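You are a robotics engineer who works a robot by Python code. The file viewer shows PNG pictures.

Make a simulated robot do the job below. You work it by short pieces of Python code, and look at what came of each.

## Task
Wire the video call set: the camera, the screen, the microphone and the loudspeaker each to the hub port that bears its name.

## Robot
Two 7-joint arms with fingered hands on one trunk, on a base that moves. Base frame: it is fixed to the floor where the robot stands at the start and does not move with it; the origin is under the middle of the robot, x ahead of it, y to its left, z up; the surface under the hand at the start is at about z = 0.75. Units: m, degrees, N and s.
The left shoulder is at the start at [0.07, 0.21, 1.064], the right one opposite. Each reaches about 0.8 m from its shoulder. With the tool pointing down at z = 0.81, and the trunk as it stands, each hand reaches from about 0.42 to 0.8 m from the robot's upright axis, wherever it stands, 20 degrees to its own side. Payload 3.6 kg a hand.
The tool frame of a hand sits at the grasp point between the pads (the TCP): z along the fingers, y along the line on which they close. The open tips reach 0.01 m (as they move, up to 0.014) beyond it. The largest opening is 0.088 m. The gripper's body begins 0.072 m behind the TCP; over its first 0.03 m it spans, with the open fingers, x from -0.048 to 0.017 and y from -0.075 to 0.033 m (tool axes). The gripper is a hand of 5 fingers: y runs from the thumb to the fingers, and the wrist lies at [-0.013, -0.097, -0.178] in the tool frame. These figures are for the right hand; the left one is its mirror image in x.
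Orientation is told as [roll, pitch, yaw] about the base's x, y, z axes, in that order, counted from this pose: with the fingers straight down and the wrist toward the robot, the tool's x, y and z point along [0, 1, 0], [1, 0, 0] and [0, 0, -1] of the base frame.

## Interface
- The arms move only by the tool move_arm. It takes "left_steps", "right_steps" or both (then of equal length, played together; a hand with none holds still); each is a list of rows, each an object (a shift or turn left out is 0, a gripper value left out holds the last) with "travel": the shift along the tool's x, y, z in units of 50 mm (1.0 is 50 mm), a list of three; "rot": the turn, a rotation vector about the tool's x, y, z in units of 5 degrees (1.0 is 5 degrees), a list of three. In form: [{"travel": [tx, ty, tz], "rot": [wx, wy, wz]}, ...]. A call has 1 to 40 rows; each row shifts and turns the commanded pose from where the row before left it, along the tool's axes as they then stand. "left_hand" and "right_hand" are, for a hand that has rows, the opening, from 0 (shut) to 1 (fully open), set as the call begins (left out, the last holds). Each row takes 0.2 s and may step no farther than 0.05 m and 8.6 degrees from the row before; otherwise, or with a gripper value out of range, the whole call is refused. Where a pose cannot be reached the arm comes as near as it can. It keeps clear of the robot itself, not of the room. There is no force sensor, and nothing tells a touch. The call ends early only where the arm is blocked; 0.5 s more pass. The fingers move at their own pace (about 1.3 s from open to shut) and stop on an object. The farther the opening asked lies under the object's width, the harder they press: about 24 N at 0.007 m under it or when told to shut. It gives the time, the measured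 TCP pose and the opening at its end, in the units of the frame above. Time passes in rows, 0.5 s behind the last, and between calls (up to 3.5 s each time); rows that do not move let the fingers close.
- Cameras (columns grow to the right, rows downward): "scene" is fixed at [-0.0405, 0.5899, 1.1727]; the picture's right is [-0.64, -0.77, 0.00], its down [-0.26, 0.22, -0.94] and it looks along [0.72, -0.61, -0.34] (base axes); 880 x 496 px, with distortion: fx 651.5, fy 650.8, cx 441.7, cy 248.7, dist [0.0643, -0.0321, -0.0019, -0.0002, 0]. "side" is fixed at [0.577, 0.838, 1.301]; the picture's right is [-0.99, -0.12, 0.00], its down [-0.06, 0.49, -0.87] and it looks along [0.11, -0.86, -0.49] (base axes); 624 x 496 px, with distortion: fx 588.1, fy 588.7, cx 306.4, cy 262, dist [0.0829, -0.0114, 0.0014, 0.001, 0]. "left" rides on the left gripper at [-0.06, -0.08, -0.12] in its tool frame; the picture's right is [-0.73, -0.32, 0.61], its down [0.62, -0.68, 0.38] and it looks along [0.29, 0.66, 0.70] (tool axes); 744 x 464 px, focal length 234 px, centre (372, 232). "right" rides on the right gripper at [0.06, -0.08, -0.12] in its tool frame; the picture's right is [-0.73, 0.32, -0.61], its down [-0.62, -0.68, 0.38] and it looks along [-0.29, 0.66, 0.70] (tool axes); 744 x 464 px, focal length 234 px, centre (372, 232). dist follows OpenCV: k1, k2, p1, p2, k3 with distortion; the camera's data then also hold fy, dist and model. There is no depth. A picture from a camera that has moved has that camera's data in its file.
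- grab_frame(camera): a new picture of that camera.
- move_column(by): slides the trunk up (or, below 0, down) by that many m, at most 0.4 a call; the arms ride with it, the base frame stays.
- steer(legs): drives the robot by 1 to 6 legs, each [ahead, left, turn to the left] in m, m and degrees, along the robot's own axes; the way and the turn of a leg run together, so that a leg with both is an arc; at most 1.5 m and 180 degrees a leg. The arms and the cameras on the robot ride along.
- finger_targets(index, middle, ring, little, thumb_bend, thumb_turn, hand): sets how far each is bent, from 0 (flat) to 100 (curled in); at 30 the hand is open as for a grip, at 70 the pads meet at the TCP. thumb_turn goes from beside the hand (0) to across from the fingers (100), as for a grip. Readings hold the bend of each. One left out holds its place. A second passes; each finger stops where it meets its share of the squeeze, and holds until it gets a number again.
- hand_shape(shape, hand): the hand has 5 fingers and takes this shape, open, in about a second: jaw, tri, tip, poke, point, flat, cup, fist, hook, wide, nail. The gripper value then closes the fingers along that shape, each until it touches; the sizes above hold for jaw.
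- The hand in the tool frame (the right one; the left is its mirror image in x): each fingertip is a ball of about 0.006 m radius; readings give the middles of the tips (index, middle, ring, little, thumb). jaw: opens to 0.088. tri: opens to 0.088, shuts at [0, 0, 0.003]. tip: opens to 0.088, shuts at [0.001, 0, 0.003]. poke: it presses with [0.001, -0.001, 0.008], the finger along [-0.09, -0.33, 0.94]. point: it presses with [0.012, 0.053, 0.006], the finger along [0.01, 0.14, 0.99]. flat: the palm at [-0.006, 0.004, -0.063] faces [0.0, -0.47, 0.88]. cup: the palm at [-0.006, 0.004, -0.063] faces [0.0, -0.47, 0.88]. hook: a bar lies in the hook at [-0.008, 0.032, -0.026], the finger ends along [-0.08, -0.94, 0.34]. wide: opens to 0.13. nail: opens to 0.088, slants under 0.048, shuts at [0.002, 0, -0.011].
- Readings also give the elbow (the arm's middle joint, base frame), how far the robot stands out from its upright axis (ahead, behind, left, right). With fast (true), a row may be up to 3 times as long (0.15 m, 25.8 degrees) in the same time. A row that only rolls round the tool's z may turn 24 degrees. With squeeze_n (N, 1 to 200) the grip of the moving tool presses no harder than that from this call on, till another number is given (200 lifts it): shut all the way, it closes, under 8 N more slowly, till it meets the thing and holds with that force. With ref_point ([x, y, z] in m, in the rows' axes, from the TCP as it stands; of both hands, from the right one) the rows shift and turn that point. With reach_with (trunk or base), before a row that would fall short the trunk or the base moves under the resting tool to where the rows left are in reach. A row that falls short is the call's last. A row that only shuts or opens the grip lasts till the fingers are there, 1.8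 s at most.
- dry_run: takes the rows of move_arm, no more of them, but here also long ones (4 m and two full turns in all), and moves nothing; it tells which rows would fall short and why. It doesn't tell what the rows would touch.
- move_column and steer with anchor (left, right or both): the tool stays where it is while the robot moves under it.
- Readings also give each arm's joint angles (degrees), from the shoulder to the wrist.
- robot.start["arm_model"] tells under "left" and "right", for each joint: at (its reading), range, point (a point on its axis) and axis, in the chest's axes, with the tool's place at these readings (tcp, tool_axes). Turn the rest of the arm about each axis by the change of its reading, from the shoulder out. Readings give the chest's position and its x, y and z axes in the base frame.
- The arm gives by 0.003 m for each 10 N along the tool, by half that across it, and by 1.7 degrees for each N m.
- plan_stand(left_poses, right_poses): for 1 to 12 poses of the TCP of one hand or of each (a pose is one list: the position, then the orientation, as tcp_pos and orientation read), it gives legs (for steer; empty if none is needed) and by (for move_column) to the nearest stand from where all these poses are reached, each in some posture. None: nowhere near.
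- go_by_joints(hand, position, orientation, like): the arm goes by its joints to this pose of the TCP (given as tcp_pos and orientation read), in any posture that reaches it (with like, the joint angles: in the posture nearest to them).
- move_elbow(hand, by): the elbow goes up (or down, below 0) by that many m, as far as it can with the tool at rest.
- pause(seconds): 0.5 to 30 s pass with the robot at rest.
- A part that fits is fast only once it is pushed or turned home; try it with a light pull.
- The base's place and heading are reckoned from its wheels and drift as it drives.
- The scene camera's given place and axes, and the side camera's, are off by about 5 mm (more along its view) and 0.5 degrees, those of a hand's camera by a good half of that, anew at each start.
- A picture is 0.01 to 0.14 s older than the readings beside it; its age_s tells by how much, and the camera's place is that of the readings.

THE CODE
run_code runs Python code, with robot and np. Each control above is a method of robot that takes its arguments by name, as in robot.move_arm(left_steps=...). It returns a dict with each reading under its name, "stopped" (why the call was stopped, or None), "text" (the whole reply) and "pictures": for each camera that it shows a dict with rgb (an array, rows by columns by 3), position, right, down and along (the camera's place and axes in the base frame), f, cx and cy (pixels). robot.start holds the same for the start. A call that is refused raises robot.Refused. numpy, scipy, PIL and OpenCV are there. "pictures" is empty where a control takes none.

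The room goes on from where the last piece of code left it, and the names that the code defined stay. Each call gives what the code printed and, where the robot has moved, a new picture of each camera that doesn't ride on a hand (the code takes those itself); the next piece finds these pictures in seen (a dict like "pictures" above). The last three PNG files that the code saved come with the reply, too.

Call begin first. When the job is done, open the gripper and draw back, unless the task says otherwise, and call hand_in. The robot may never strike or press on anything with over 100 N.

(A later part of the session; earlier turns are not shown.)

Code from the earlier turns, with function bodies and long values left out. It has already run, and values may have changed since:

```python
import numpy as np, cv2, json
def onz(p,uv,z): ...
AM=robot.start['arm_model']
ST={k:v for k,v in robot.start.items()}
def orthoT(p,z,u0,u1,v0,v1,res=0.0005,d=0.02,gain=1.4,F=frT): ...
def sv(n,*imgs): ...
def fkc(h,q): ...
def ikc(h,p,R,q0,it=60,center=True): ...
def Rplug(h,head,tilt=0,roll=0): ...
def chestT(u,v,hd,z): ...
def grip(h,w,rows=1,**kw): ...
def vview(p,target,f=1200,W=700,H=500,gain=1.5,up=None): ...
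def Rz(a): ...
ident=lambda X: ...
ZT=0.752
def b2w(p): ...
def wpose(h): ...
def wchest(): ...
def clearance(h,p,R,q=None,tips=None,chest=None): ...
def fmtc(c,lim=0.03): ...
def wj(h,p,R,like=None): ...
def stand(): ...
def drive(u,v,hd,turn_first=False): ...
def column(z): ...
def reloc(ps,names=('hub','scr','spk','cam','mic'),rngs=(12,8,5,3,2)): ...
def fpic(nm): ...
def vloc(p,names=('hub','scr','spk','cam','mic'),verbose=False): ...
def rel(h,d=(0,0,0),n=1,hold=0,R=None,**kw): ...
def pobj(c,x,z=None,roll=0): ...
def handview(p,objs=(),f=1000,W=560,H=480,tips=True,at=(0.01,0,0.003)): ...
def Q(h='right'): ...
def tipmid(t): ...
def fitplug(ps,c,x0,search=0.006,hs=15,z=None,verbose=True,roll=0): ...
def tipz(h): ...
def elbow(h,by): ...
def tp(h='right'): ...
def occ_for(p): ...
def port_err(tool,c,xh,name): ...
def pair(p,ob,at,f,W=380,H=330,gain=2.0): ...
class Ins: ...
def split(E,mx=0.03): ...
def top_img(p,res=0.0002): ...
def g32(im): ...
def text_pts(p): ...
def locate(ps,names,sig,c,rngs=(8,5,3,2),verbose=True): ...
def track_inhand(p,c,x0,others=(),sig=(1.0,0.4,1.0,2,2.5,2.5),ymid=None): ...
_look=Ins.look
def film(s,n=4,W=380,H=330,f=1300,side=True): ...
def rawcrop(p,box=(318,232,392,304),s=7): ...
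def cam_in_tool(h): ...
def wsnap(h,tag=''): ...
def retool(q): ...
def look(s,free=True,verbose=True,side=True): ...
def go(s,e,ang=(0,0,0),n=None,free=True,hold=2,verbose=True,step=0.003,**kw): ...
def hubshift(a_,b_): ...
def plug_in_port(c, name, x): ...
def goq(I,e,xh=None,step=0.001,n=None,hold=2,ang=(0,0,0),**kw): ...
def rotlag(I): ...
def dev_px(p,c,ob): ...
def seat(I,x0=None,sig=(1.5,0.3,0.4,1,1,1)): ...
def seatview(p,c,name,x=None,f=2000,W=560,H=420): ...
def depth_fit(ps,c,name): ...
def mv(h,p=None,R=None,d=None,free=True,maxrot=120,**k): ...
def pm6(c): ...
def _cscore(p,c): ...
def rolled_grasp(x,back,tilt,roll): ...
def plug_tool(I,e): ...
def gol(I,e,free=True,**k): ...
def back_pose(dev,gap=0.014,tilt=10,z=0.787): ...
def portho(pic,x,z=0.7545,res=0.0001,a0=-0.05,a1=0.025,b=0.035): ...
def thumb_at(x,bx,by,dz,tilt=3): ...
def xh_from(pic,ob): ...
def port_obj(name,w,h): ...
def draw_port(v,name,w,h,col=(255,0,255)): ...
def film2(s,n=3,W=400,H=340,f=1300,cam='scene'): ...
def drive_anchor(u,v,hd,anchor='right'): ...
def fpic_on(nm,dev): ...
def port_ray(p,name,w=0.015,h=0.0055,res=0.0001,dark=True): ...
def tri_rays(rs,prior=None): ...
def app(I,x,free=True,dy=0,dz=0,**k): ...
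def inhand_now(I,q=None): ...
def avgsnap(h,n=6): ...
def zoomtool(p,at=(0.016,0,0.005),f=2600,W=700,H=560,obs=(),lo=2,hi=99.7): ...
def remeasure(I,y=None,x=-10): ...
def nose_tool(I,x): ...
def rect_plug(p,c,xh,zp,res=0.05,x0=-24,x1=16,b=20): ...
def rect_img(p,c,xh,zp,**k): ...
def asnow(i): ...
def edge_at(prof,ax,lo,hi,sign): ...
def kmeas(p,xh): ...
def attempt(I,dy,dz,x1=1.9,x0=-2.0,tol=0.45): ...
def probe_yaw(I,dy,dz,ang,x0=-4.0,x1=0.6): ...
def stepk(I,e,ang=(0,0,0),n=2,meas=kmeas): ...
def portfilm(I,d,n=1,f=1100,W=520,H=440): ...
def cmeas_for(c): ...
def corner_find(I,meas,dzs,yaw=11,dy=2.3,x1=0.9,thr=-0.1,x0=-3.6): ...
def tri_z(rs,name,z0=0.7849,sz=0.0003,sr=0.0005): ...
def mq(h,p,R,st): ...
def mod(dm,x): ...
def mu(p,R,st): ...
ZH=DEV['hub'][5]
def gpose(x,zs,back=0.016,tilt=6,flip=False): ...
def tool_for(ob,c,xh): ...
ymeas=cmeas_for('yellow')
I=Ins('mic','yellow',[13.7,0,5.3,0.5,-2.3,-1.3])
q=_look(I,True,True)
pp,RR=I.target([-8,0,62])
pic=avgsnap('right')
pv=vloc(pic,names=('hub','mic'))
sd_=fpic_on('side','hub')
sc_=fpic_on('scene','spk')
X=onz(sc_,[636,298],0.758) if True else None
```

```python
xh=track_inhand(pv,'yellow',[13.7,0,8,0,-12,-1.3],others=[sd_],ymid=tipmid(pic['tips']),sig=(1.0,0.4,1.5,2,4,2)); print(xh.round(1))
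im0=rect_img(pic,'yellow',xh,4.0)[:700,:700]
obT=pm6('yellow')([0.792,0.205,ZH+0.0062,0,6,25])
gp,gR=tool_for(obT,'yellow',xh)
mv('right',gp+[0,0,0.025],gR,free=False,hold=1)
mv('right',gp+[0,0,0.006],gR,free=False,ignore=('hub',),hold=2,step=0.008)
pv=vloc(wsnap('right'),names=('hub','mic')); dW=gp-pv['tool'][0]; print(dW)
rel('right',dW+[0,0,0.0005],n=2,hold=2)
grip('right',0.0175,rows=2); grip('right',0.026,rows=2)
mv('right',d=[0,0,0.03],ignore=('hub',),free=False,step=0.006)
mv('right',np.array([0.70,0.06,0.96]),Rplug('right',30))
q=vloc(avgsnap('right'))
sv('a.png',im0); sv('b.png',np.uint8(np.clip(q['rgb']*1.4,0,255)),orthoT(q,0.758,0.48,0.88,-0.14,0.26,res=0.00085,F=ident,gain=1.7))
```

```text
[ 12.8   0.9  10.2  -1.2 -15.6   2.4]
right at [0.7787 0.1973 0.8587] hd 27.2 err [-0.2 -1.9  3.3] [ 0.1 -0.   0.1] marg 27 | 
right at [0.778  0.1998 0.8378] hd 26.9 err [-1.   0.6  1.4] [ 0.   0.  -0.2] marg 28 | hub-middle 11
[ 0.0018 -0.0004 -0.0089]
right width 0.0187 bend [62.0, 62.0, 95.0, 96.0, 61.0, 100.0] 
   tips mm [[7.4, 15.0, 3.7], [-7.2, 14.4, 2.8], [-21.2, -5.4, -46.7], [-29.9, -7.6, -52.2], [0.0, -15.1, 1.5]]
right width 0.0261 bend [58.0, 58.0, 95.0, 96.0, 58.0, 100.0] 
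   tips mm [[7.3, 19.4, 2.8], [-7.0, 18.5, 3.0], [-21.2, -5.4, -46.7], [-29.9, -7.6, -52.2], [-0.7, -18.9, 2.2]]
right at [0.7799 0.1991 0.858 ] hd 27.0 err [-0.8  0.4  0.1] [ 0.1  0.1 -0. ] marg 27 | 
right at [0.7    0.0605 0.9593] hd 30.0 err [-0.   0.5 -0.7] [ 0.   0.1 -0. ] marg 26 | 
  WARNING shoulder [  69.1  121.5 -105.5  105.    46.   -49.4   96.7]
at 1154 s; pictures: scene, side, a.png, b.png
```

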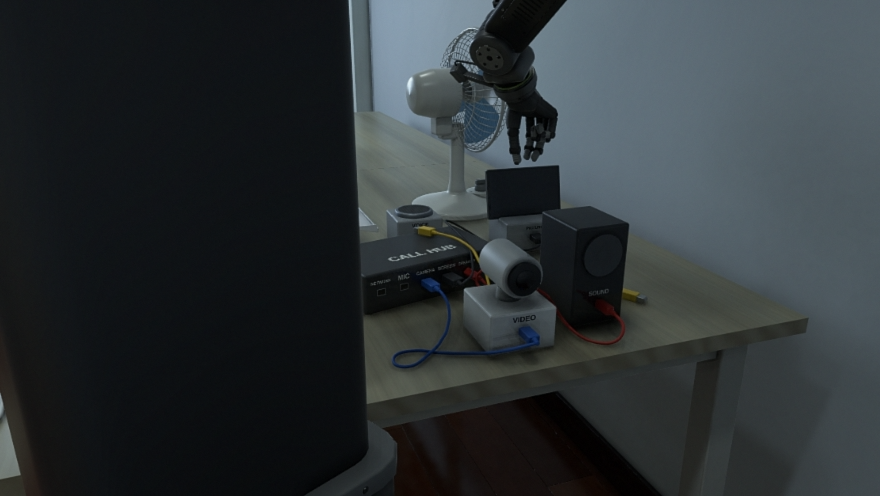

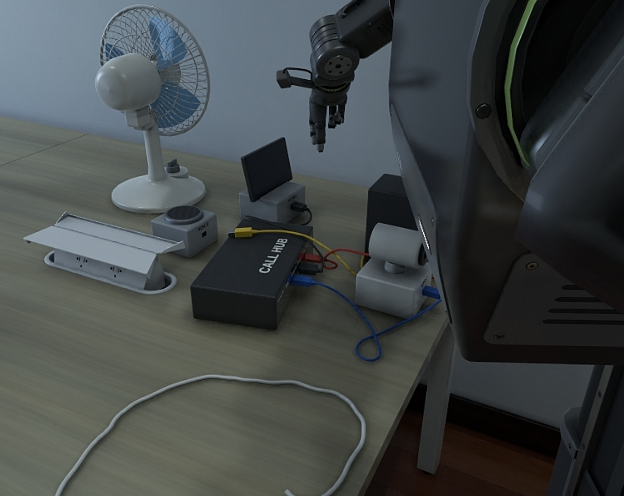

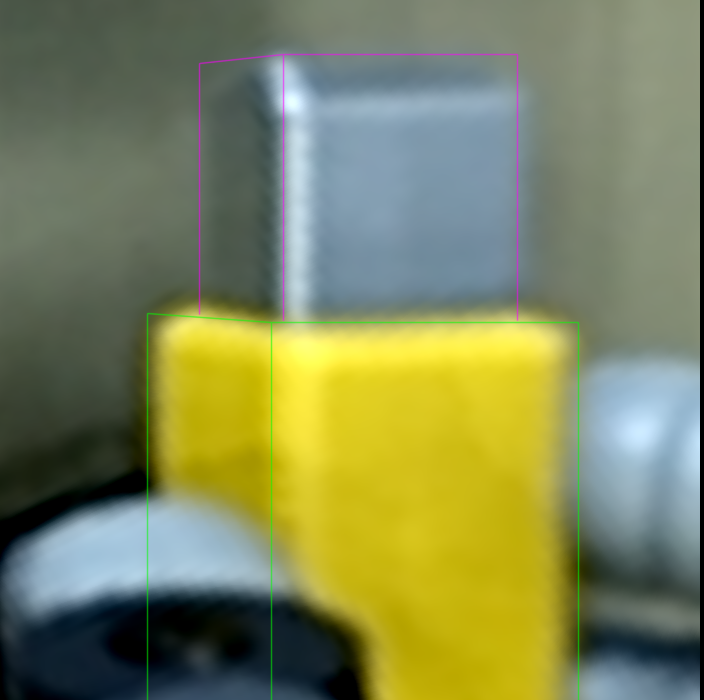

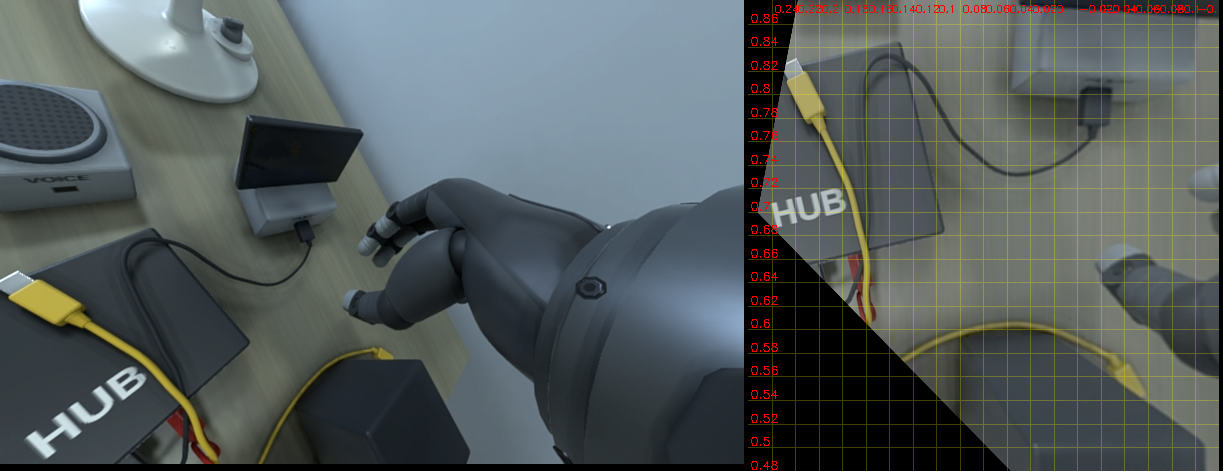

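```python
mv('right',np.array([0.59,0.03,0.955]),Rplug('right',35))
q=vloc(avgsnap('right'))
sv('a.png',np.uint8(np.clip(q['rgb']*1.7,0,255)),vview(q,np.array([0.59,0.13,0.77]),900,470,464,2.0)['rgb'])
mv('right',np.array([0.57,-0.13,0.93]),Rplug('right',30))
q2=vloc(avgsnap('right'))
Y1=fitplug([q2],'yellow',[0.535,-0.065,-135],search=0.009,hs=15)
ob=pobj('yellow',Y1)
sv('b.png',np.uint8(np.clip(q2['rgb']*1.5,0,255)),pair(q2,ob,ob[1]-ob[2]@[0.01,0,0],1500,400,232))
```

```text
right at [0.5895 0.0294 0.9562] hd 35.0 err [-0.5 -0.6  1.2] [-0.1 -0.1 -0. ] marg 9 | 
  WARNING shoulder [  66.9  137.9 -114.8  111.3   37.4  -33.3   93.7]
right at [ 0.5668 -0.1299  0.9316] hd 30.0 err [-3.2  0.1  1.6] [ 0.1  0.  -0. ] marg 16 | 
  WARNING shoulder [  41.9  111.8 -130.5   67.6   68.4    8.4   95.3]
yellow sil [ 0.5456 -0.0666] -149.7 edge [   0.5444   -0.0668 -150.4451]
at 1158 s; pictures: scene, side, a.png, b.png
```

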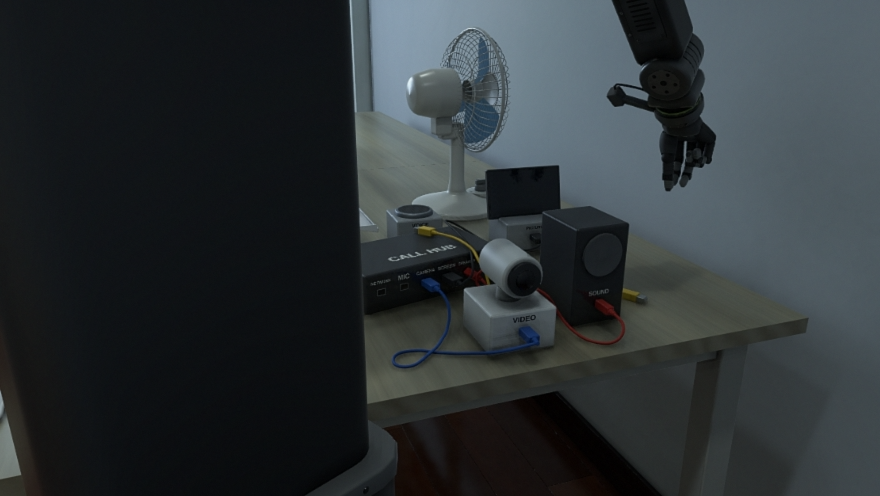

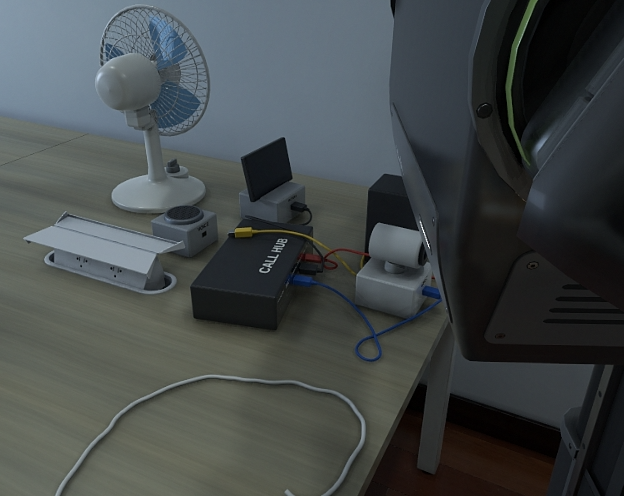

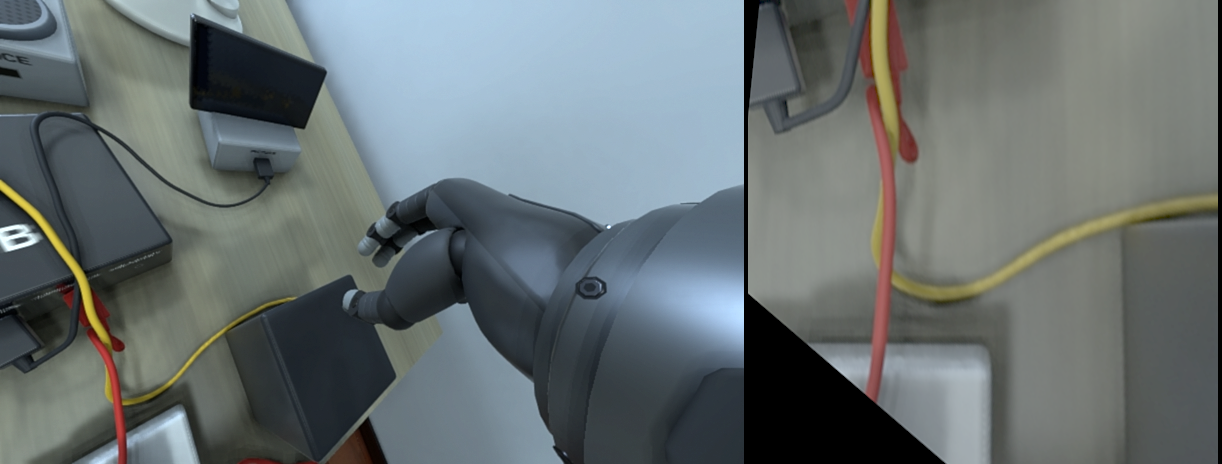

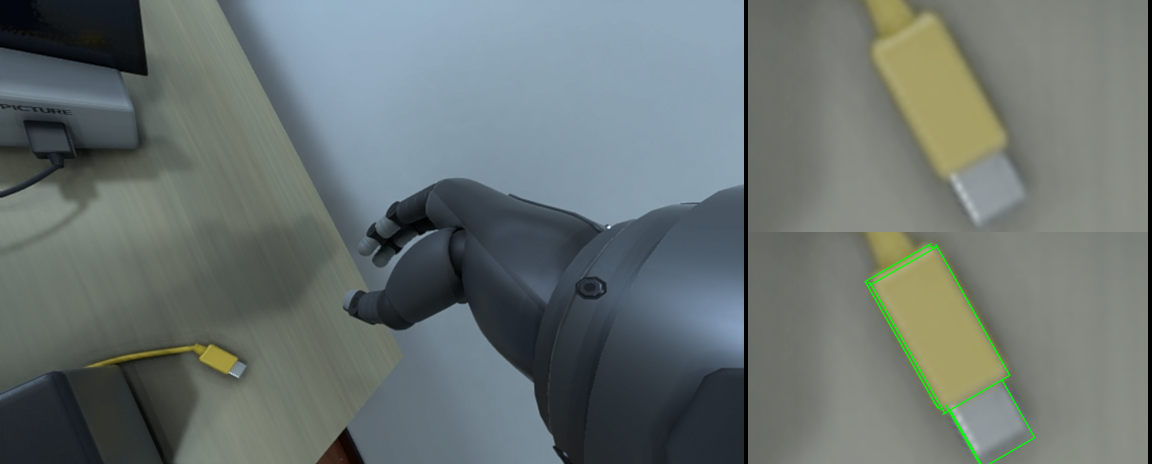

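```python
mid=np.r_[Y1[:2],ZT+0.0095]-Rz(Y1[2])@[0.0145,0,0]; st=tuple(stand())+(1.26,)
for dh in (0,-15,-30):
  for roll in (0,15,25,35):
    for tilt in (0,-15,15):
        R_=Rplug('right',Y1[2]+180+dh,tilt,roll); c=clearance('right',mid,R_)
        print(dh,roll,tilt,int(c['spk'][0]*1000),c['spk'][1],end=' | ')
    print()
```

```text
0 0 0 -32 flange | 0 0 -15 -38 flange | 0 0 15 -18 hcam | 
0 15 0 -12 hcam | 0 15 -15 -14 flange | 0 15 15 -1 hcam | 
0 25 0 -4 hcam | 0 25 -15 6 hcam | 0 25 15 14 hcam | 
0 35 0 15 hcam | 0 35 -15 18 hcam | 0 35 15 34 thumb | 
-15 0 0 -36 flange | -15 0 -15 -38 flange | -15 0 15 -33 flange | 
-15 15 0 -7 hcam | -15 15 -15 -11 flange | -15 15 15 -1 flange | 
-15 25 0 6 hcam | -15 25 -15 13 flange | -15 25 15 18 hcam | 
-15 35 0 30 hcam | -15 35 -15 30 thumb | -15 35 15 32 thumb | 
-30 0 0 -36 flange | -30 0 -15 -38 flange | -30 0 15 -44 flange | 
-30 15 0 -6 flange | -30 15 -15 -6 flange | -30 15 15 -12 flange | 
-30 25 0 18 flange | -30 25 -15 19 flange | -30 25 15 12 flange | 
-30 35 0 31 thumb | -30 35 -15 31 thumb | -30 35 15 30 thumb |
at 1158 s; pictures: none, as the robot has not moved
```

```python
PP={'a':(np.array([0.534,-0.0445,0.763]),Rplug('right',120)),'a2':(np.array([0.534,-0.0445,0.93]),Rplug('right',120)),'b':(np.array([0.60,-0.11,0.763]),Rplug('right',120)),'c':(np.array([0.69,-0.08,0.763]),Rplug('right',90))}
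for st in [tuple(stand())+(1.26,),(0.24,0.58,10,1.2),(0.24,0.5,5,1.19),(0.24,0.55,15,1.19)]:
    print(np.round(st,2),{k:mu(*v,st) for k,v in PP.items()})
m,qq=mu(*PP['a'],(0.24,0.5,5,1.19)); print(fmtc(clearance('right',*PP['a'],qq,chest=chestT(0.24,0.5,5,1.19)),0.06))
```

```text
Traceback (most recent call last):
  File "code243", line 3, in mu
    out=[o for o in ik('right',p,R,chestT(*st),SU,all=True) if o[1][2]<0 and o[1][1]>20]
                    ~~^^^^^^^^^^^^^^^^^^^^^^^^^^^^^^^^^^^^^
  File "code13", line 31, in ik
    q,e,m=ikc(h,Cx.T@(np.array(p)-c),Cx.T@R,s)
          ~~~^^^^^^^^^^^^^^^^^^^^^^^^^^^^^^^^^
  File "code13", line 15, in ikc
    pc,Rc,pts,axs=fkc(h,q); E=R@Rc.T
                  ~~~^^^^^
  File "code13", line 9, in fkc
    pts.append(R@PP[h][i]+t);axs.append(R@AX[h][i])
                 ~~^^^
KeyError: 'right'
at 1158 s; pictures: none, as the robot has not moved
```

```python
POSES3=PP
PP={h:np.array(AM[h]['point']) for h in AM}
for st in [tuple(stand())+(1.26,),(0.24,0.58,10,1.2),(0.24,0.5,5,1.19),(0.24,0.55,15,1.19)]:
    print(np.round(st,2),{k:mu(*v,st) for k,v in POSES3.items()})
m,qq=mu(*POSES3['a'],(0.24,0.5,5,1.19)); print(fmtc(clearance('right',*POSES3['a'],qq,chest=chestT(0.24,0.5,5,1.19)),0.06))
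```

```text
[ 0.24  0.6  25.79  1.26] {'a': (-99, None), 'a2': (14, array([  91.,  129., -129.,   50.,  -24.,   67.,   73.])), 'b': (-99, None), 'c': (-99, None)}
[ 0.24  0.58 10.    1.2 ] {'a': (9, array([ 143.,  128., -138.,   52.,  106.,  -68.,  -94.])), 'a2': (28, array([ 42., 117., -98.,  75.,  -0.,  53.,  71.])), 'b': (-99, None), 'c': (21, array([ 27.,  71., -76.,  24.,  -4.,  41.,  96.]))}
[0.24 0.5  5.   1.19] {'a': (48, array([ 19.,  97., -88.,  82.,  25.,  32.,  44.])), 'a2': (25, array([ 46., 121., -89., 100., -20.,  38.,  89.])), 'b': (34, array([ 23.,  84., -80.,  52.,   0.,  47.,  68.])), 'c': (52, array([ 41.,  82., -87.,  66., -27.,  15., 119.]))}
[ 0.24  0.55 15.    1.19] {'a': (12, array([ 122.,  131., -135.,   64.,  120.,  -59.,  -92.])), 'a2': (23, array([  34.,  124., -103.,   84.,   14.,   51.,   60.])), 'b': (-99, None), 'c': (46, array([ 12.,  85., -76.,  48.,  22.,  30.,  83.]))}
table-middle 2, spk-index 9, cone-palm 39
at 1158 s; pictures: none, as the robot has not moved
```

```python
mv('right',np.array([0.68,0.05,1.03]),Rplug('right',55)); print(Q())
mv('right',np.array([0.74,0.28,1.05]),Rplug('right',75)); print(Q())
drive(0.24,0.50,5)
column(1.19)
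print(wpose('right')[0],wpose('left')[0],Q())
mv('right',np.array([0.70,0.08,0.96]),Rplug('right',45))
q=avgsnap('right'); q=reloc([q],names=('hub','scr','spk','mic'))[0]; print(Q())
sv('a.png',np.uint8(np.clip(q['rgb']*1.4,0,255)))
```

```text
right at [0.6803 0.0496 1.0296] hd 55.1 err [ 0.3 -0.4 -0.4] [0.  0.  0.1] marg 14 | 
  WARNING shoulder [ 35.3 133.  -91.8 106.6  60.6 -12.8  76.8]
[ 35.3 133.  -91.8 106.6  60.6 -12.8  76.8]
right at [0.7409 0.28   1.0491] hd 74.7 err [ 0.9 -0.  -0.9] [ 0.   0.1 -0.3] marg 11 | 
  WARNING shoulder [ 40.8 124.  -68.4 132.9  50.  -43.1  84. ]
[ 40.8 124.  -68.4 132.9  50.  -43.1  84. ]
stand [0.2418 0.5014 4.6922] t 1166.3
chest [0.3953, 0.3921, 1.1897] [-0.726, 0.214]
[0.5939 0.0238 0.9779] [0.7527 0.8213 1.0218] [ 40.8 124.  -68.2 132.9  50.  -43.1  84. ]
right at [0.6998 0.0805 0.9594] hd 44.8 err [-0.2  0.5 -0.6] [-0.2 -0.2 -0.2] marg 5 | 
locate mm [-1.53 -3.06  0.  ] deg [ 0.   -0.   -0.13] n 219 med 0.31 text [-0.04 -0.03 -0.07  0.02  0.1  -0.05]
stand [0.2409 0.4993 4.6618]
[ 39.   92.9 -50.5 122.8  47.5 -76.   89.8]
at 1170 s; pictures: scene, side, a.png
```

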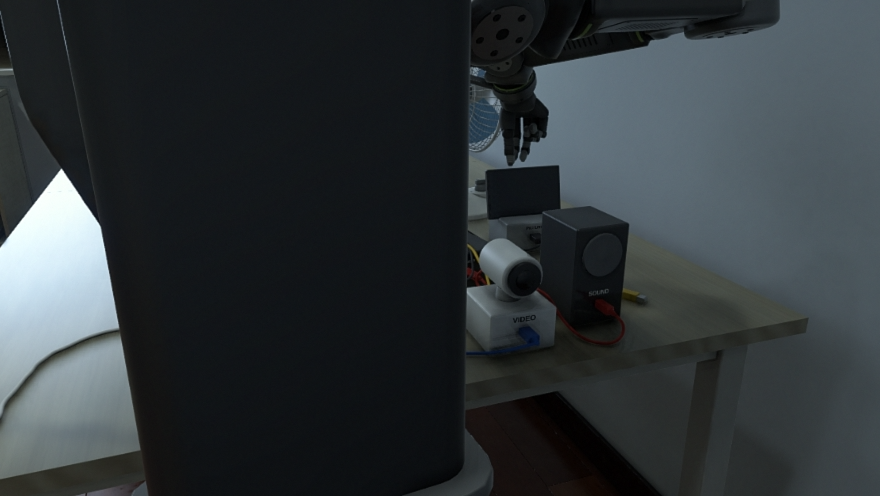

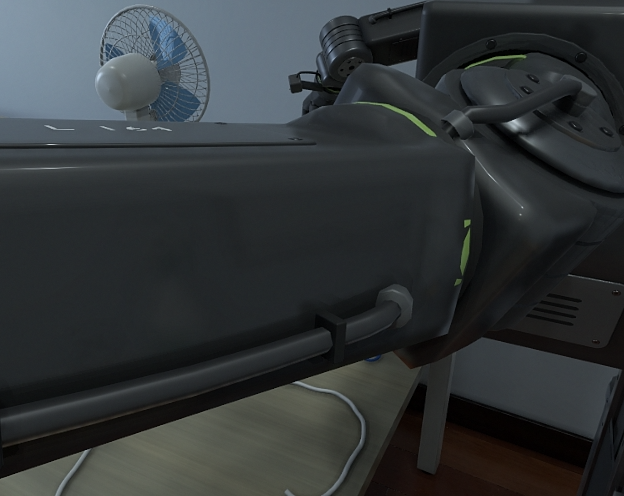

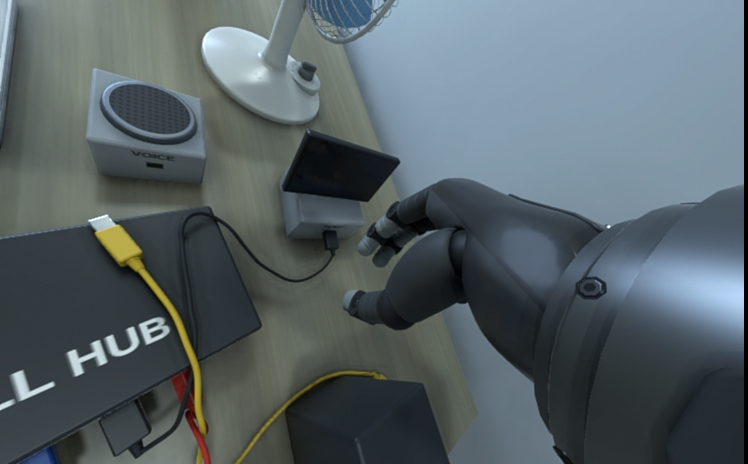

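```python
mv('right',np.array([0.62,-0.08,0.97]),Rplug('right',85))
mv('right',np.array([0.54,-0.09,0.95]),Rplug('right',120)); print(Q())
grip('right',0.002,squeeze_n=5)
mv('right',np.array([0.535,-0.07,0.83]),Rplug('right',120))
mv('right',np.array([0.534,-0.047,0.795]),Rplug('right',120),hold=2); print(Q())
pic=wsnap('right'); Y1r=fitplug([pic],'yellow',Y1,search=0.003,hs=0)
pv=vloc(pic,names=('spk','scr')); print(pv['tool'][0]-pic['tool'][0])
sv('a.png',np.uint8(np.clip(pic['rgb']*1.5,0,255)),vview(fpic('scene'),np.array([0.54,-0.05,0.79]),3000,460,464,2.2)['rgb'])
```

```text
right at [ 0.6214 -0.0811  0.9676] hd 85.1 err [ 1.4 -1.1 -2.4] [0.1 0.1 0.1] marg 30 | 
  WARNING shoulder [ 48.2 116.6 -76.3  99.1 116.8 -27.4 -17.9]
right at [ 0.5396 -0.0892  0.9486] hd 119.9 err [-0.4  0.8 -1.4] [ 0.1 -0.3 -0.1] marg 25 | 
  WARNING shoulder [ 74.8 119.2 -96.4  88.  137.  -55.7 -76.3]
[ 74.8 119.2 -96.4  88.  137.  -55.7 -76.3]
right width 0.0029 bend [69.0, 69.0, 95.0, 96.0, 68.0, 100.0] 
   tips mm [[7.0, 7.1, 2.6], [-7.0, 6.8, 3.2], [-21.2, -5.4, -46.7], [-29.9, -7.6, -52.2], [0.1, -7.8, 2.3]]
right at [ 0.5341 -0.0709  0.8299] hd 120.1 err [-0.9 -0.9 -0.1] [-0.3 -0.1  0.1] marg 19 | 
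  WARNING shoulder [  85.6  112.3 -123.4   84.4  145.1  -41.1  -90.3]
right at [ 0.5334 -0.049   0.7947] hd 120.1 err [-0.6 -2.  -0.3] [-0.3 -0.1  0.1] marg 14 | spk-index 15
  WARNING shoulder [  90.1  110.4 -132.9   86.   148.2  -34.8  -93.9]
[  90.1  110.4 -132.9   86.   148.2  -34.8  -93.9]
yellow sil [ 0.5452 -0.0702] -151.8 edge [   0.5453   -0.0697 -151.2297]
[-0.0024  0.0007 -0.0012]
at 1179 s; pictures: scene, side, a.png
```

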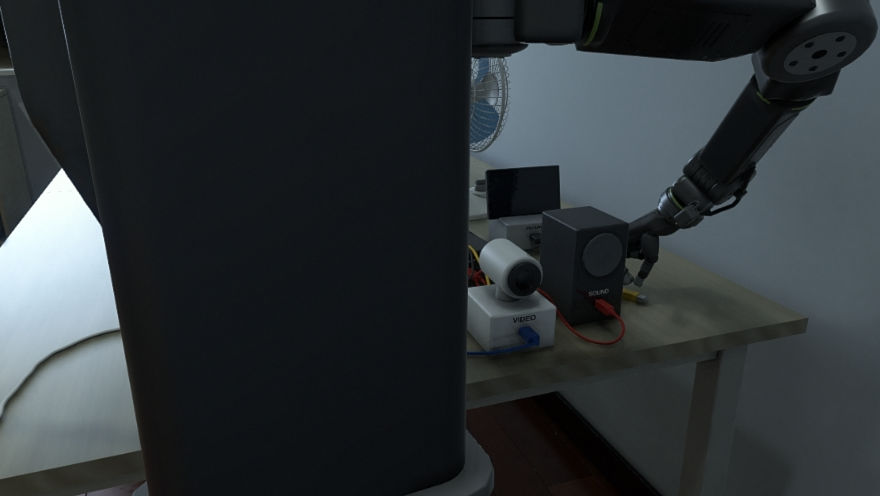

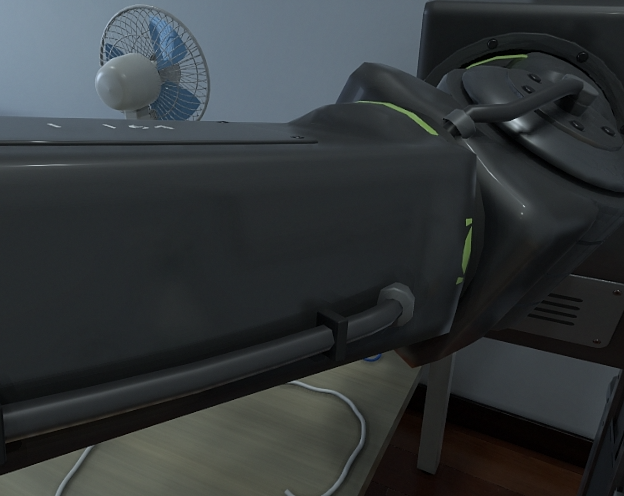

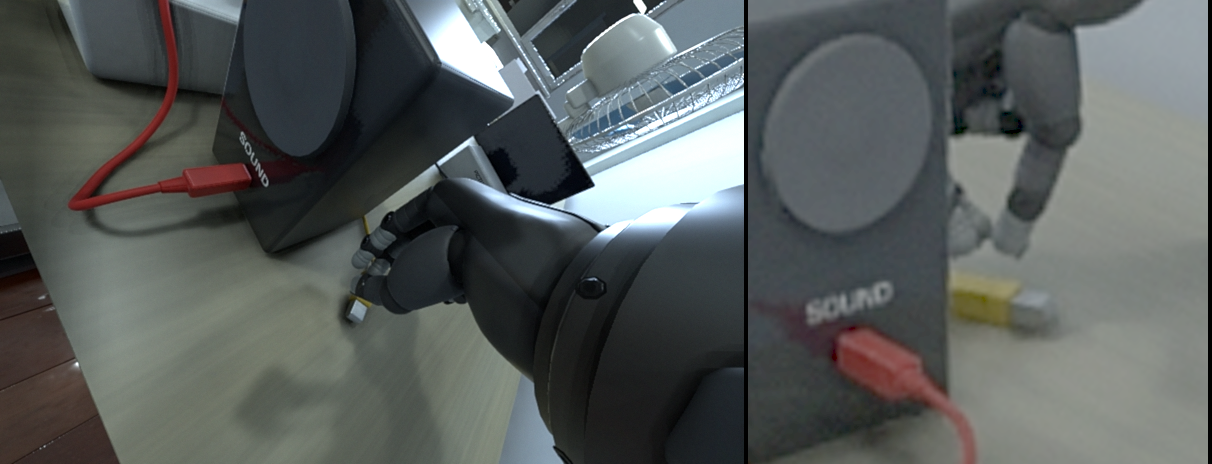

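```python
print(fmtc(clearance('right',*wpose('right'),np.array(Q())),0.2), b2w(np.array(ST['right_elbow'])))
mv('right',np.array([0.535,-0.047,0.770]),ignore=('table',),hold=2,step=0.008)
tz=tipz('right'); print(tz)
rel('right',[0,0,-(tz.min()-8.3)*1e-3],hold=2); print(tipz('right'))
d_=np.array([np.cos(np.radians(-50)),np.sin(np.radians(-50)),0])
mv('right',d=d_*0.042,ignore=('table',),step=0.004,free=False); print(tipz('right'))
pic=wsnap('right')
sv('a.png',np.uint8(np.clip(pic['rgb']*1.5,0,255)),vview(fpic('scene'),np.array([0.57,-0.08,0.78]),3500,460,464,2.2)['rgb']); print(Q(),b2w(np.array(ST['right_elbow'])))
```

```text
spk-index 15, table-middle 34, cone-palm 43, cam-index 149, barrel-index 166, hub-index 179 [ 0.2632 -0.0038  1.1691]
right at [ 0.5347 -0.0457  0.7701] hd 120.1 err [-0.3  1.3  0.1] [-0.1  0.   0. ] marg 4 | table-middle 9, spk-index 12
  WARNING shoulder [  97.4  108.4 -142.8   83.   152.5  -33.2  -98.8]
[15.4632 14.9126 15.8133]
[9.0632 8.5126 9.4133]
DRY: right hand would fall short: row 5, 8, 10 (row 5: joint 3, 5 at its end (1 is at the shoulder); short by 0.006 m and 0.0 degrees; another posture of the arm reaches the last pose; with reach_with the robot looks for a place from which the rows are in reach)
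right fingertips at the last pose, as now bent (base frame): [[0.487, -0.258, 0.76], [0.489, -0.272, 0.759], [0.478, -0.287, 0.81], [0.479, -0.297, 0.814], [0.473, -0.267, 0.761]]
Traceback (most recent call last):
  File "code85", line 8, in mv
    r=_mv(h,p1,Rb,None,**k)
  File "code23", line 84, in mv
    r=goto(h,w2b(p),OFF['R'].T@R,n=min(n,40-hold),hold=hold,quiet=True,**kw)
  File "code7", line 7, in goto
    r=_goto(h,*a,**k)
  File "code4", line 17, in goto
    if not dry_ok(d): print('DRY:',d['text']); raise RuntimeError('dry run fails')
                                               ^^^^^^^^^^^^^^^^^^^^^^^^^^^^^^^^^^^
RuntimeError: dry run fails
at 1181 s; pictures: scene, side
```

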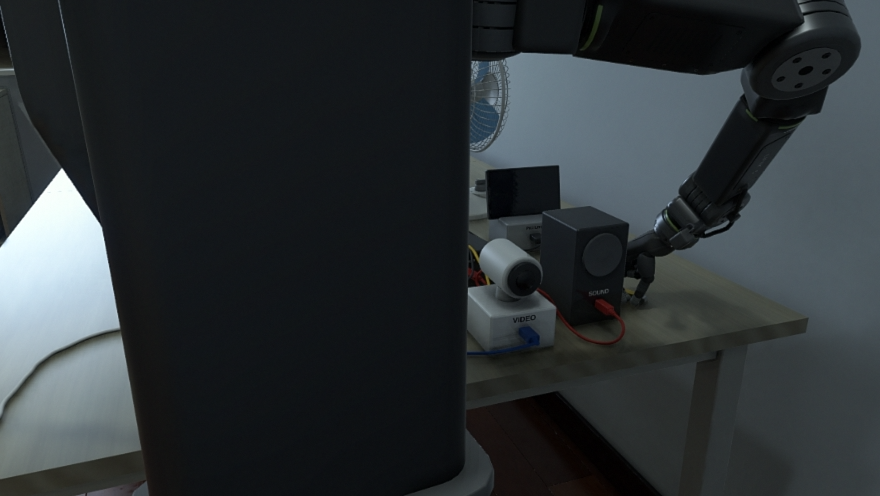

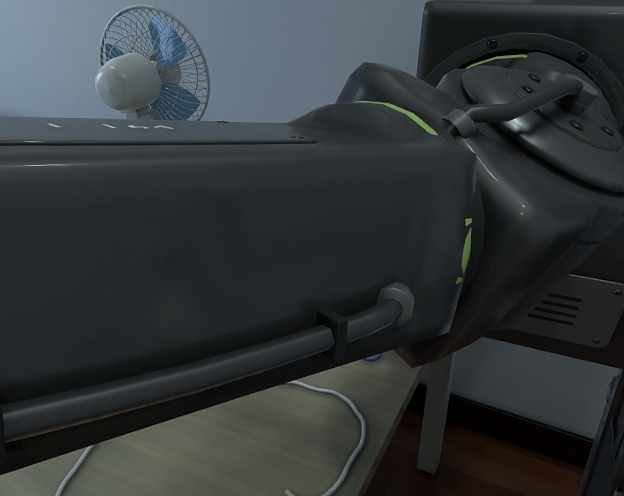

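```python
d_=np.array([np.cos(np.radians(-45)),np.sin(np.radians(-45)),0])
mv('right',R=Rplug('right',104),d=d_*0.02,ignore=('table',),step=0.004,rstep=3,free=False); print(tipz('right'),Q())
mv('right',R=Rplug('right',88),d=d_*0.025,ignore=('table',),step=0.004,rstep=3,free=False); print(tipz('right'),Q())
pic=wsnap('right')
sv('a.png',np.uint8(np.clip(pic['rgb']*1.5,0,255)),vview(fpic('scene'),np.array([0.57,-0.08,0.78]),3500,460,464,2.2)['rgb']); print(Q(),b2w(np.array(ST['right_elbow'])))
```

```text
right at [ 0.5496 -0.0609  0.7642] hd 104.2 err [ 0.5 -0.2  0.8] [0.1 0.3 0.2] marg -1 | table-middle 3
  WARNING shoulder [ 104.6  110.2 -147.6   83.4  144.9  -23.7  -80.7]
[9.5873 8.94   9.9412] [ 104.6  110.2 -147.6   83.4  144.9  -23.7  -80.7]
CLEARANCE spk-hcam -6, table-middle 2, cone-hcam 4
Traceback (most recent call last):
  File "code269", line 3, in <module>
    mv('right',R=Rplug('right',88),d=d_*0.025,ignore=('table',),step=0.004,rstep=3,free=False); print(tipz('right'),Q())
    ~~^^^^^^^^^^^^^^^^^^^^^^^^^^^^^^^^^^^^^^^^^^^^^^^^^^^^^^^^^^^^^^^^^^^^^^^^^^^^^^^^^^^^^^^^
  File "code85", line 8, in mv
    r=_mv(h,p1,Rb,None,**k)
  File "code23", line 82, in mv
    if bad: print('CLEARANCE',fmtc(c)); raise RuntimeError('clearance')
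                                        ^^^^^^^^^^^^^^^^^^^^^^^^^^^^^^^
RuntimeError: clearance
at 1183 s; pictures: scene, side
```

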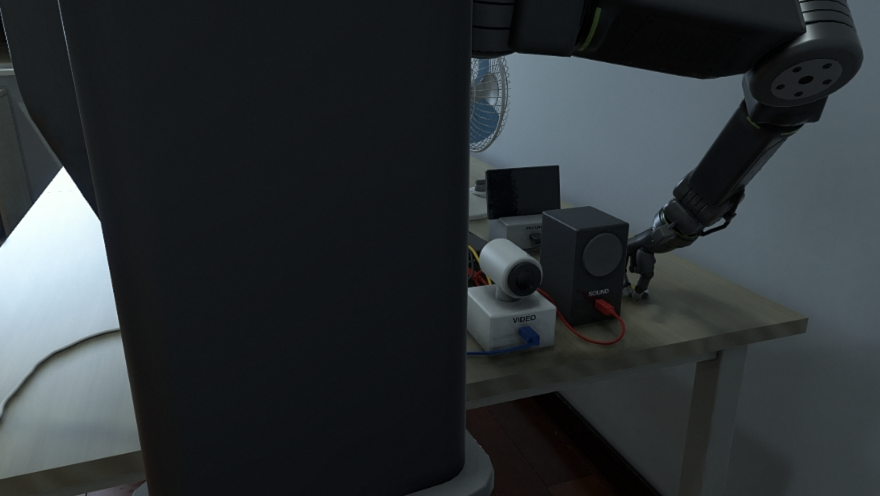

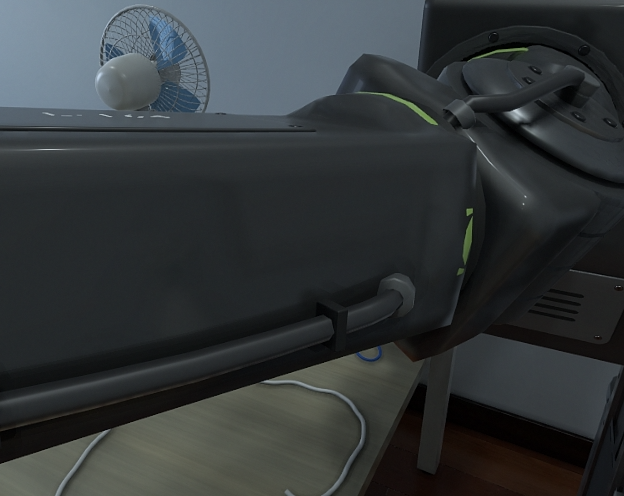

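```python
d_=np.array([np.cos(np.radians(-50)),np.sin(np.radians(-50)),0])
try:
    mv('right',d=d_*0.03,ignore=('table',),step=0.004,rstep=3,free=False); print(tipz('right'),Q())
except Exception as e: print('ERR',e)
pic=wsnap('right')
sv('a.png',np.uint8(np.clip(pic['rgb']*1.5,0,255)),vview(fpic('scene'),np.array([0.57,-0.08,0.78]),3500,460,464,2.2)['rgb']); print(Q(),b2w(np.array(ST['right_elbow'])))
```

```text
DRY: right hand would fall short: row 5, 8 (row 5: joint 3, 5 at its end (1 is at the shoulder); short by 0.004 m and 0.0 degrees; another posture of the arm reaches the last pose; with reach_with the robot looks for a place from which the rows are in reach)
right fingertips at the last pose, as now bent (base frame): [[0.492, -0.266, 0.76], [0.49, -0.28, 0.759], [0.476, -0.293, 0.81], [0.473, -0.302, 0.814], [0.476, -0.271, 0.761]]
ERR dry run fails
[ 104.6  110.2 -147.6   83.4  144.9  -23.7  -80.7] [ 0.2673 -0.      1.1468]
at 1183 s; pictures: scene, side, a.png
```

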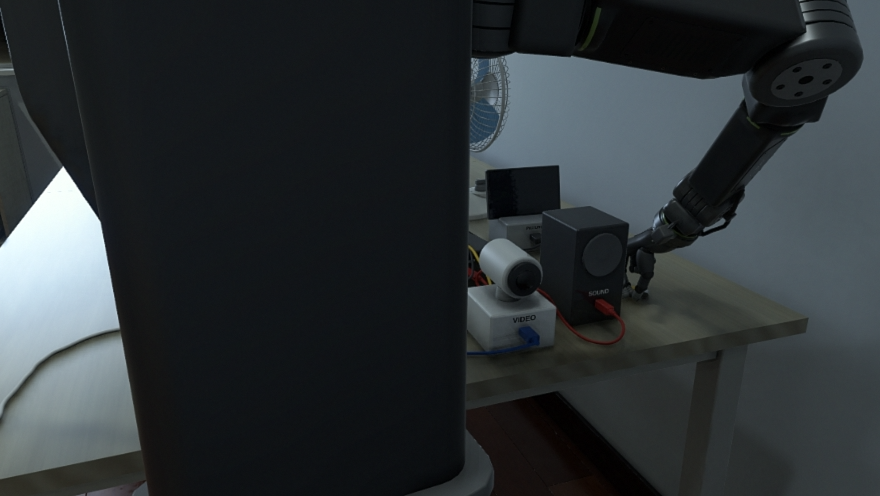

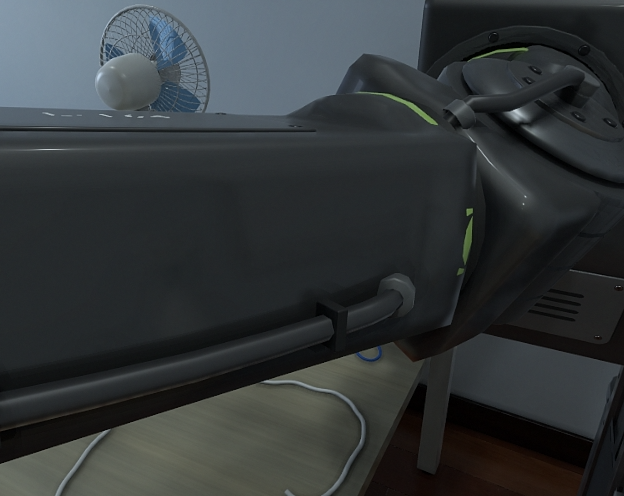

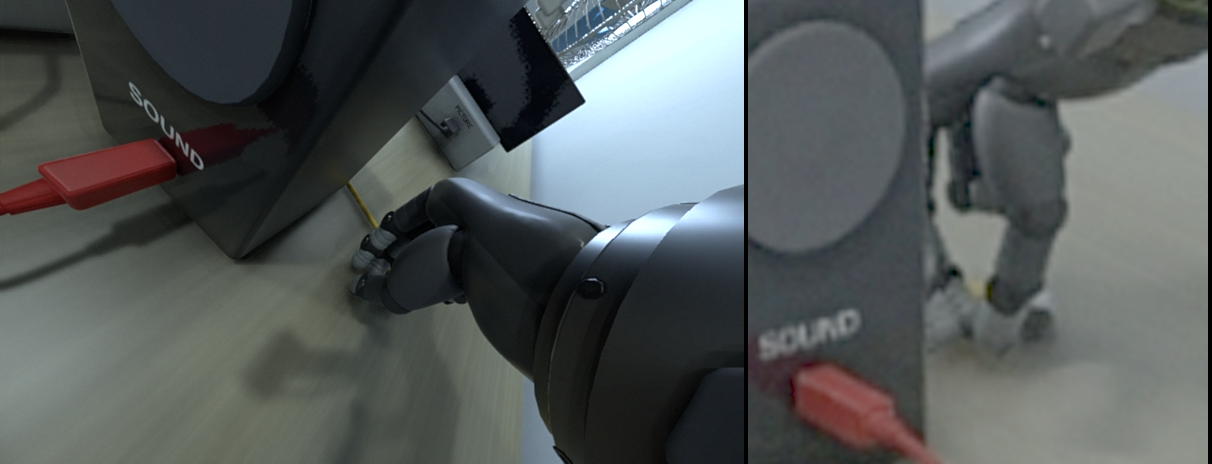

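```python
mv('right',d=[-0.003,0.003,0.03],R=Rplug('right',110),ignore=('table',),step=0.006,free=False); print(Q())
mv('right',np.array([0.55,-0.08,0.94]),Rplug('right',105)); print(Q())
mv('right',np.array([0.60,-0.06,0.99]),Rplug('right',70)); print(Q())
elbow('right',0.10); print(b2w(np.array(ST['right_elbow'])))
```

```text
right at [ 0.5446 -0.0593  0.7934] hd 109.7 err [-1.4 -1.5 -0. ] [-0.2  0.2 -0.3] marg 10 | 
  WARNING shoulder [  97.3  111.9 -136.8   86.1  140.2  -29.6  -80. ]
[  97.3  111.9 -136.8   86.1  140.2  -29.6  -80. ]
right at [ 0.5495 -0.0824  0.9395] hd 105.2 err [-0.5 -2.4 -0.5] [0.  0.3 0.2] marg 26 | 
  WARNING shoulder [ 74.1 121.4 -97.7  95.8 129.6 -42.6 -57.5]
[ 74.1 121.4 -97.7  95.8 129.6 -42.6 -57.5]
right at [ 0.599  -0.0606  0.9899] hd 70.0 err [-1.  -0.6 -0.1] [ 0.4 -0.1 -0. ] marg 19 | 
  WARNING shoulder [ 27.1 128.2 -67.  112.4  98.5 -14.   22.8]
[ 27.1 128.2 -67.  112.4  98.5 -14.   22.8]
elbow [ 14.3 132.  -63.8 112.4 125.7  -5.    1.2]
[0.3144 0.051  1.3764]
at 1190 s; pictures: scene, side
```

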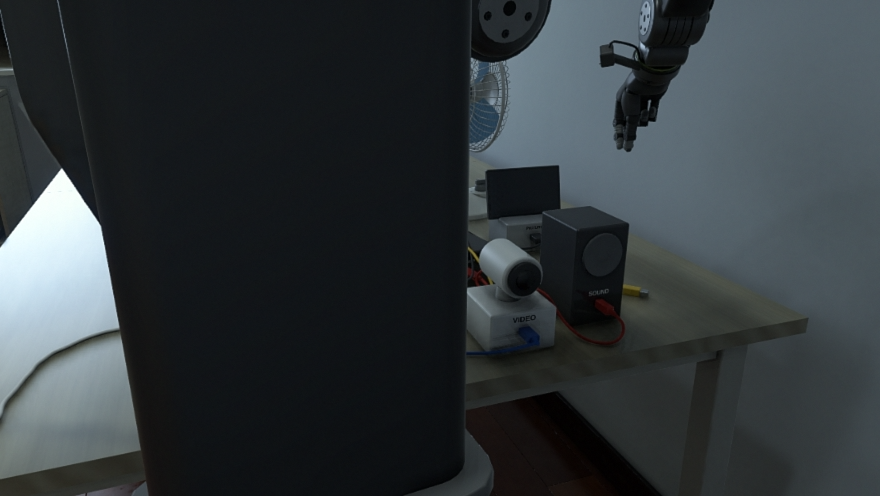

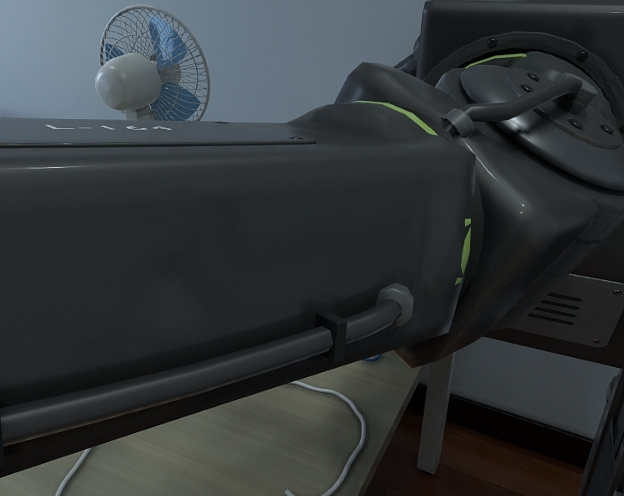

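```python
pT,RT=np.array([0.60,-0.06,1.0]),Rplug('right',88)
c,Cx=wchest()
for seed in ([14,132,-64,112,-10,15,130],[20,128,-70,110,10,15,100]):
    qq,e,m=ikc('right',Cx.T@(pT-c),Cx.T@RT,seed,it=30,center=False); print(qq.round(0),e,m)
q0=np.array(Q())
for s in np.linspace(0,1,7):
    pc,Rc,pts,axs=fkc('right',q0+(qq-q0)*s); print((c+Cx@pc).round(3),fmtc(clearance('right',c+Cx@pc,Cx@Rc,q0+(qq-q0)*s),0.08))
```

```text
[ 20. 129. -65. 106. -14.  18. 123.] 2.2986090566992067e-05 17.859896181313474
[ 12. 132. -64. 106.  10.  18. 104.] 6.998758985269183e-05 15.38087524194458
[ 0.596 -0.06   0.991] 
[ 0.607 -0.075  0.999] 
[ 0.617 -0.08   1.007] 
[ 0.624 -0.078  1.012] 
[ 0.624 -0.071  1.013] 
[ 0.616 -0.063  1.008] 
[ 0.6  -0.06  1.  ]
at 1190 s; pictures: none, as the robot has not moved
```

```python
wj('right',pT,RT,like=qq); print(Q())
mv('right',np.array([0.55,-0.085,0.94]),Rplug('right',118)); print(Q())
mv('right',np.array([0.538,-0.06,0.83]),Rplug('right',118)); print(Q())
pic=wsnap('right')
mv('right',np.array([0.54,-0.052,0.795]),Rplug('right',118),hold=2); print(Q())
Y1r=fitplug([pic,fpic_on('scene','spk')],'yellow',[0.553,-0.08,-135],search=0.009,hs=15)
ob=pobj('yellow',Y1r)
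sv('a.png',handview(pic,[ob],at=(-0.015,0,0.06)),pair(fpic_on('scene','spk'),ob,ob[1],5000,500,240))
```

```text
right at [ 0.5244 -0.2618  0.9997] [0.2, 0.1, -23.5] [12.2, 132.0, -64.3, 105.8, 11.5, 18.3, 101.8] elbow [0.3033, -0.0538, 1.3736] t 1192.9
[ 12.2 132.  -64.3 105.8  11.5  18.3 101.8]
right at [ 0.5519 -0.0856  0.9395] hd 117.8 err [ 1.9 -0.6 -0.5] [ 0.3  0.1 -0.2] marg 28 | 
  WARNING shoulder [ 24.  118.7 -77.5  88.6   1.8  43.3  75.9]
[ 24.  118.7 -77.5  88.6   1.8  43.3  75.9]
right at [ 0.538  -0.0604  0.8303] hd 118.3 err [-0.  -0.4  0.3] [-0.1  0.3  0.3] marg 40 | 
  WARNING shoulder [ 30.5 106.7 -91.5  87.6   9.3  33.5  61.2]
[ 30.5 106.7 -91.5  87.6   9.3  33.5  61.2]
right at [ 0.5403 -0.0538  0.7946] hd 117.9 err [ 0.3 -1.8 -0.4] [ 0.  -0.1 -0.1] marg 45 | 
[ 32.9 101.8 -96.5  85.2  15.1  31.3  54.9]
yellow sil [ 0.5602 -0.0838] -139.7 edge [   0.5609   -0.0848 -137.666 ]
at 1198 s; pictures: scene, side, a.png
```

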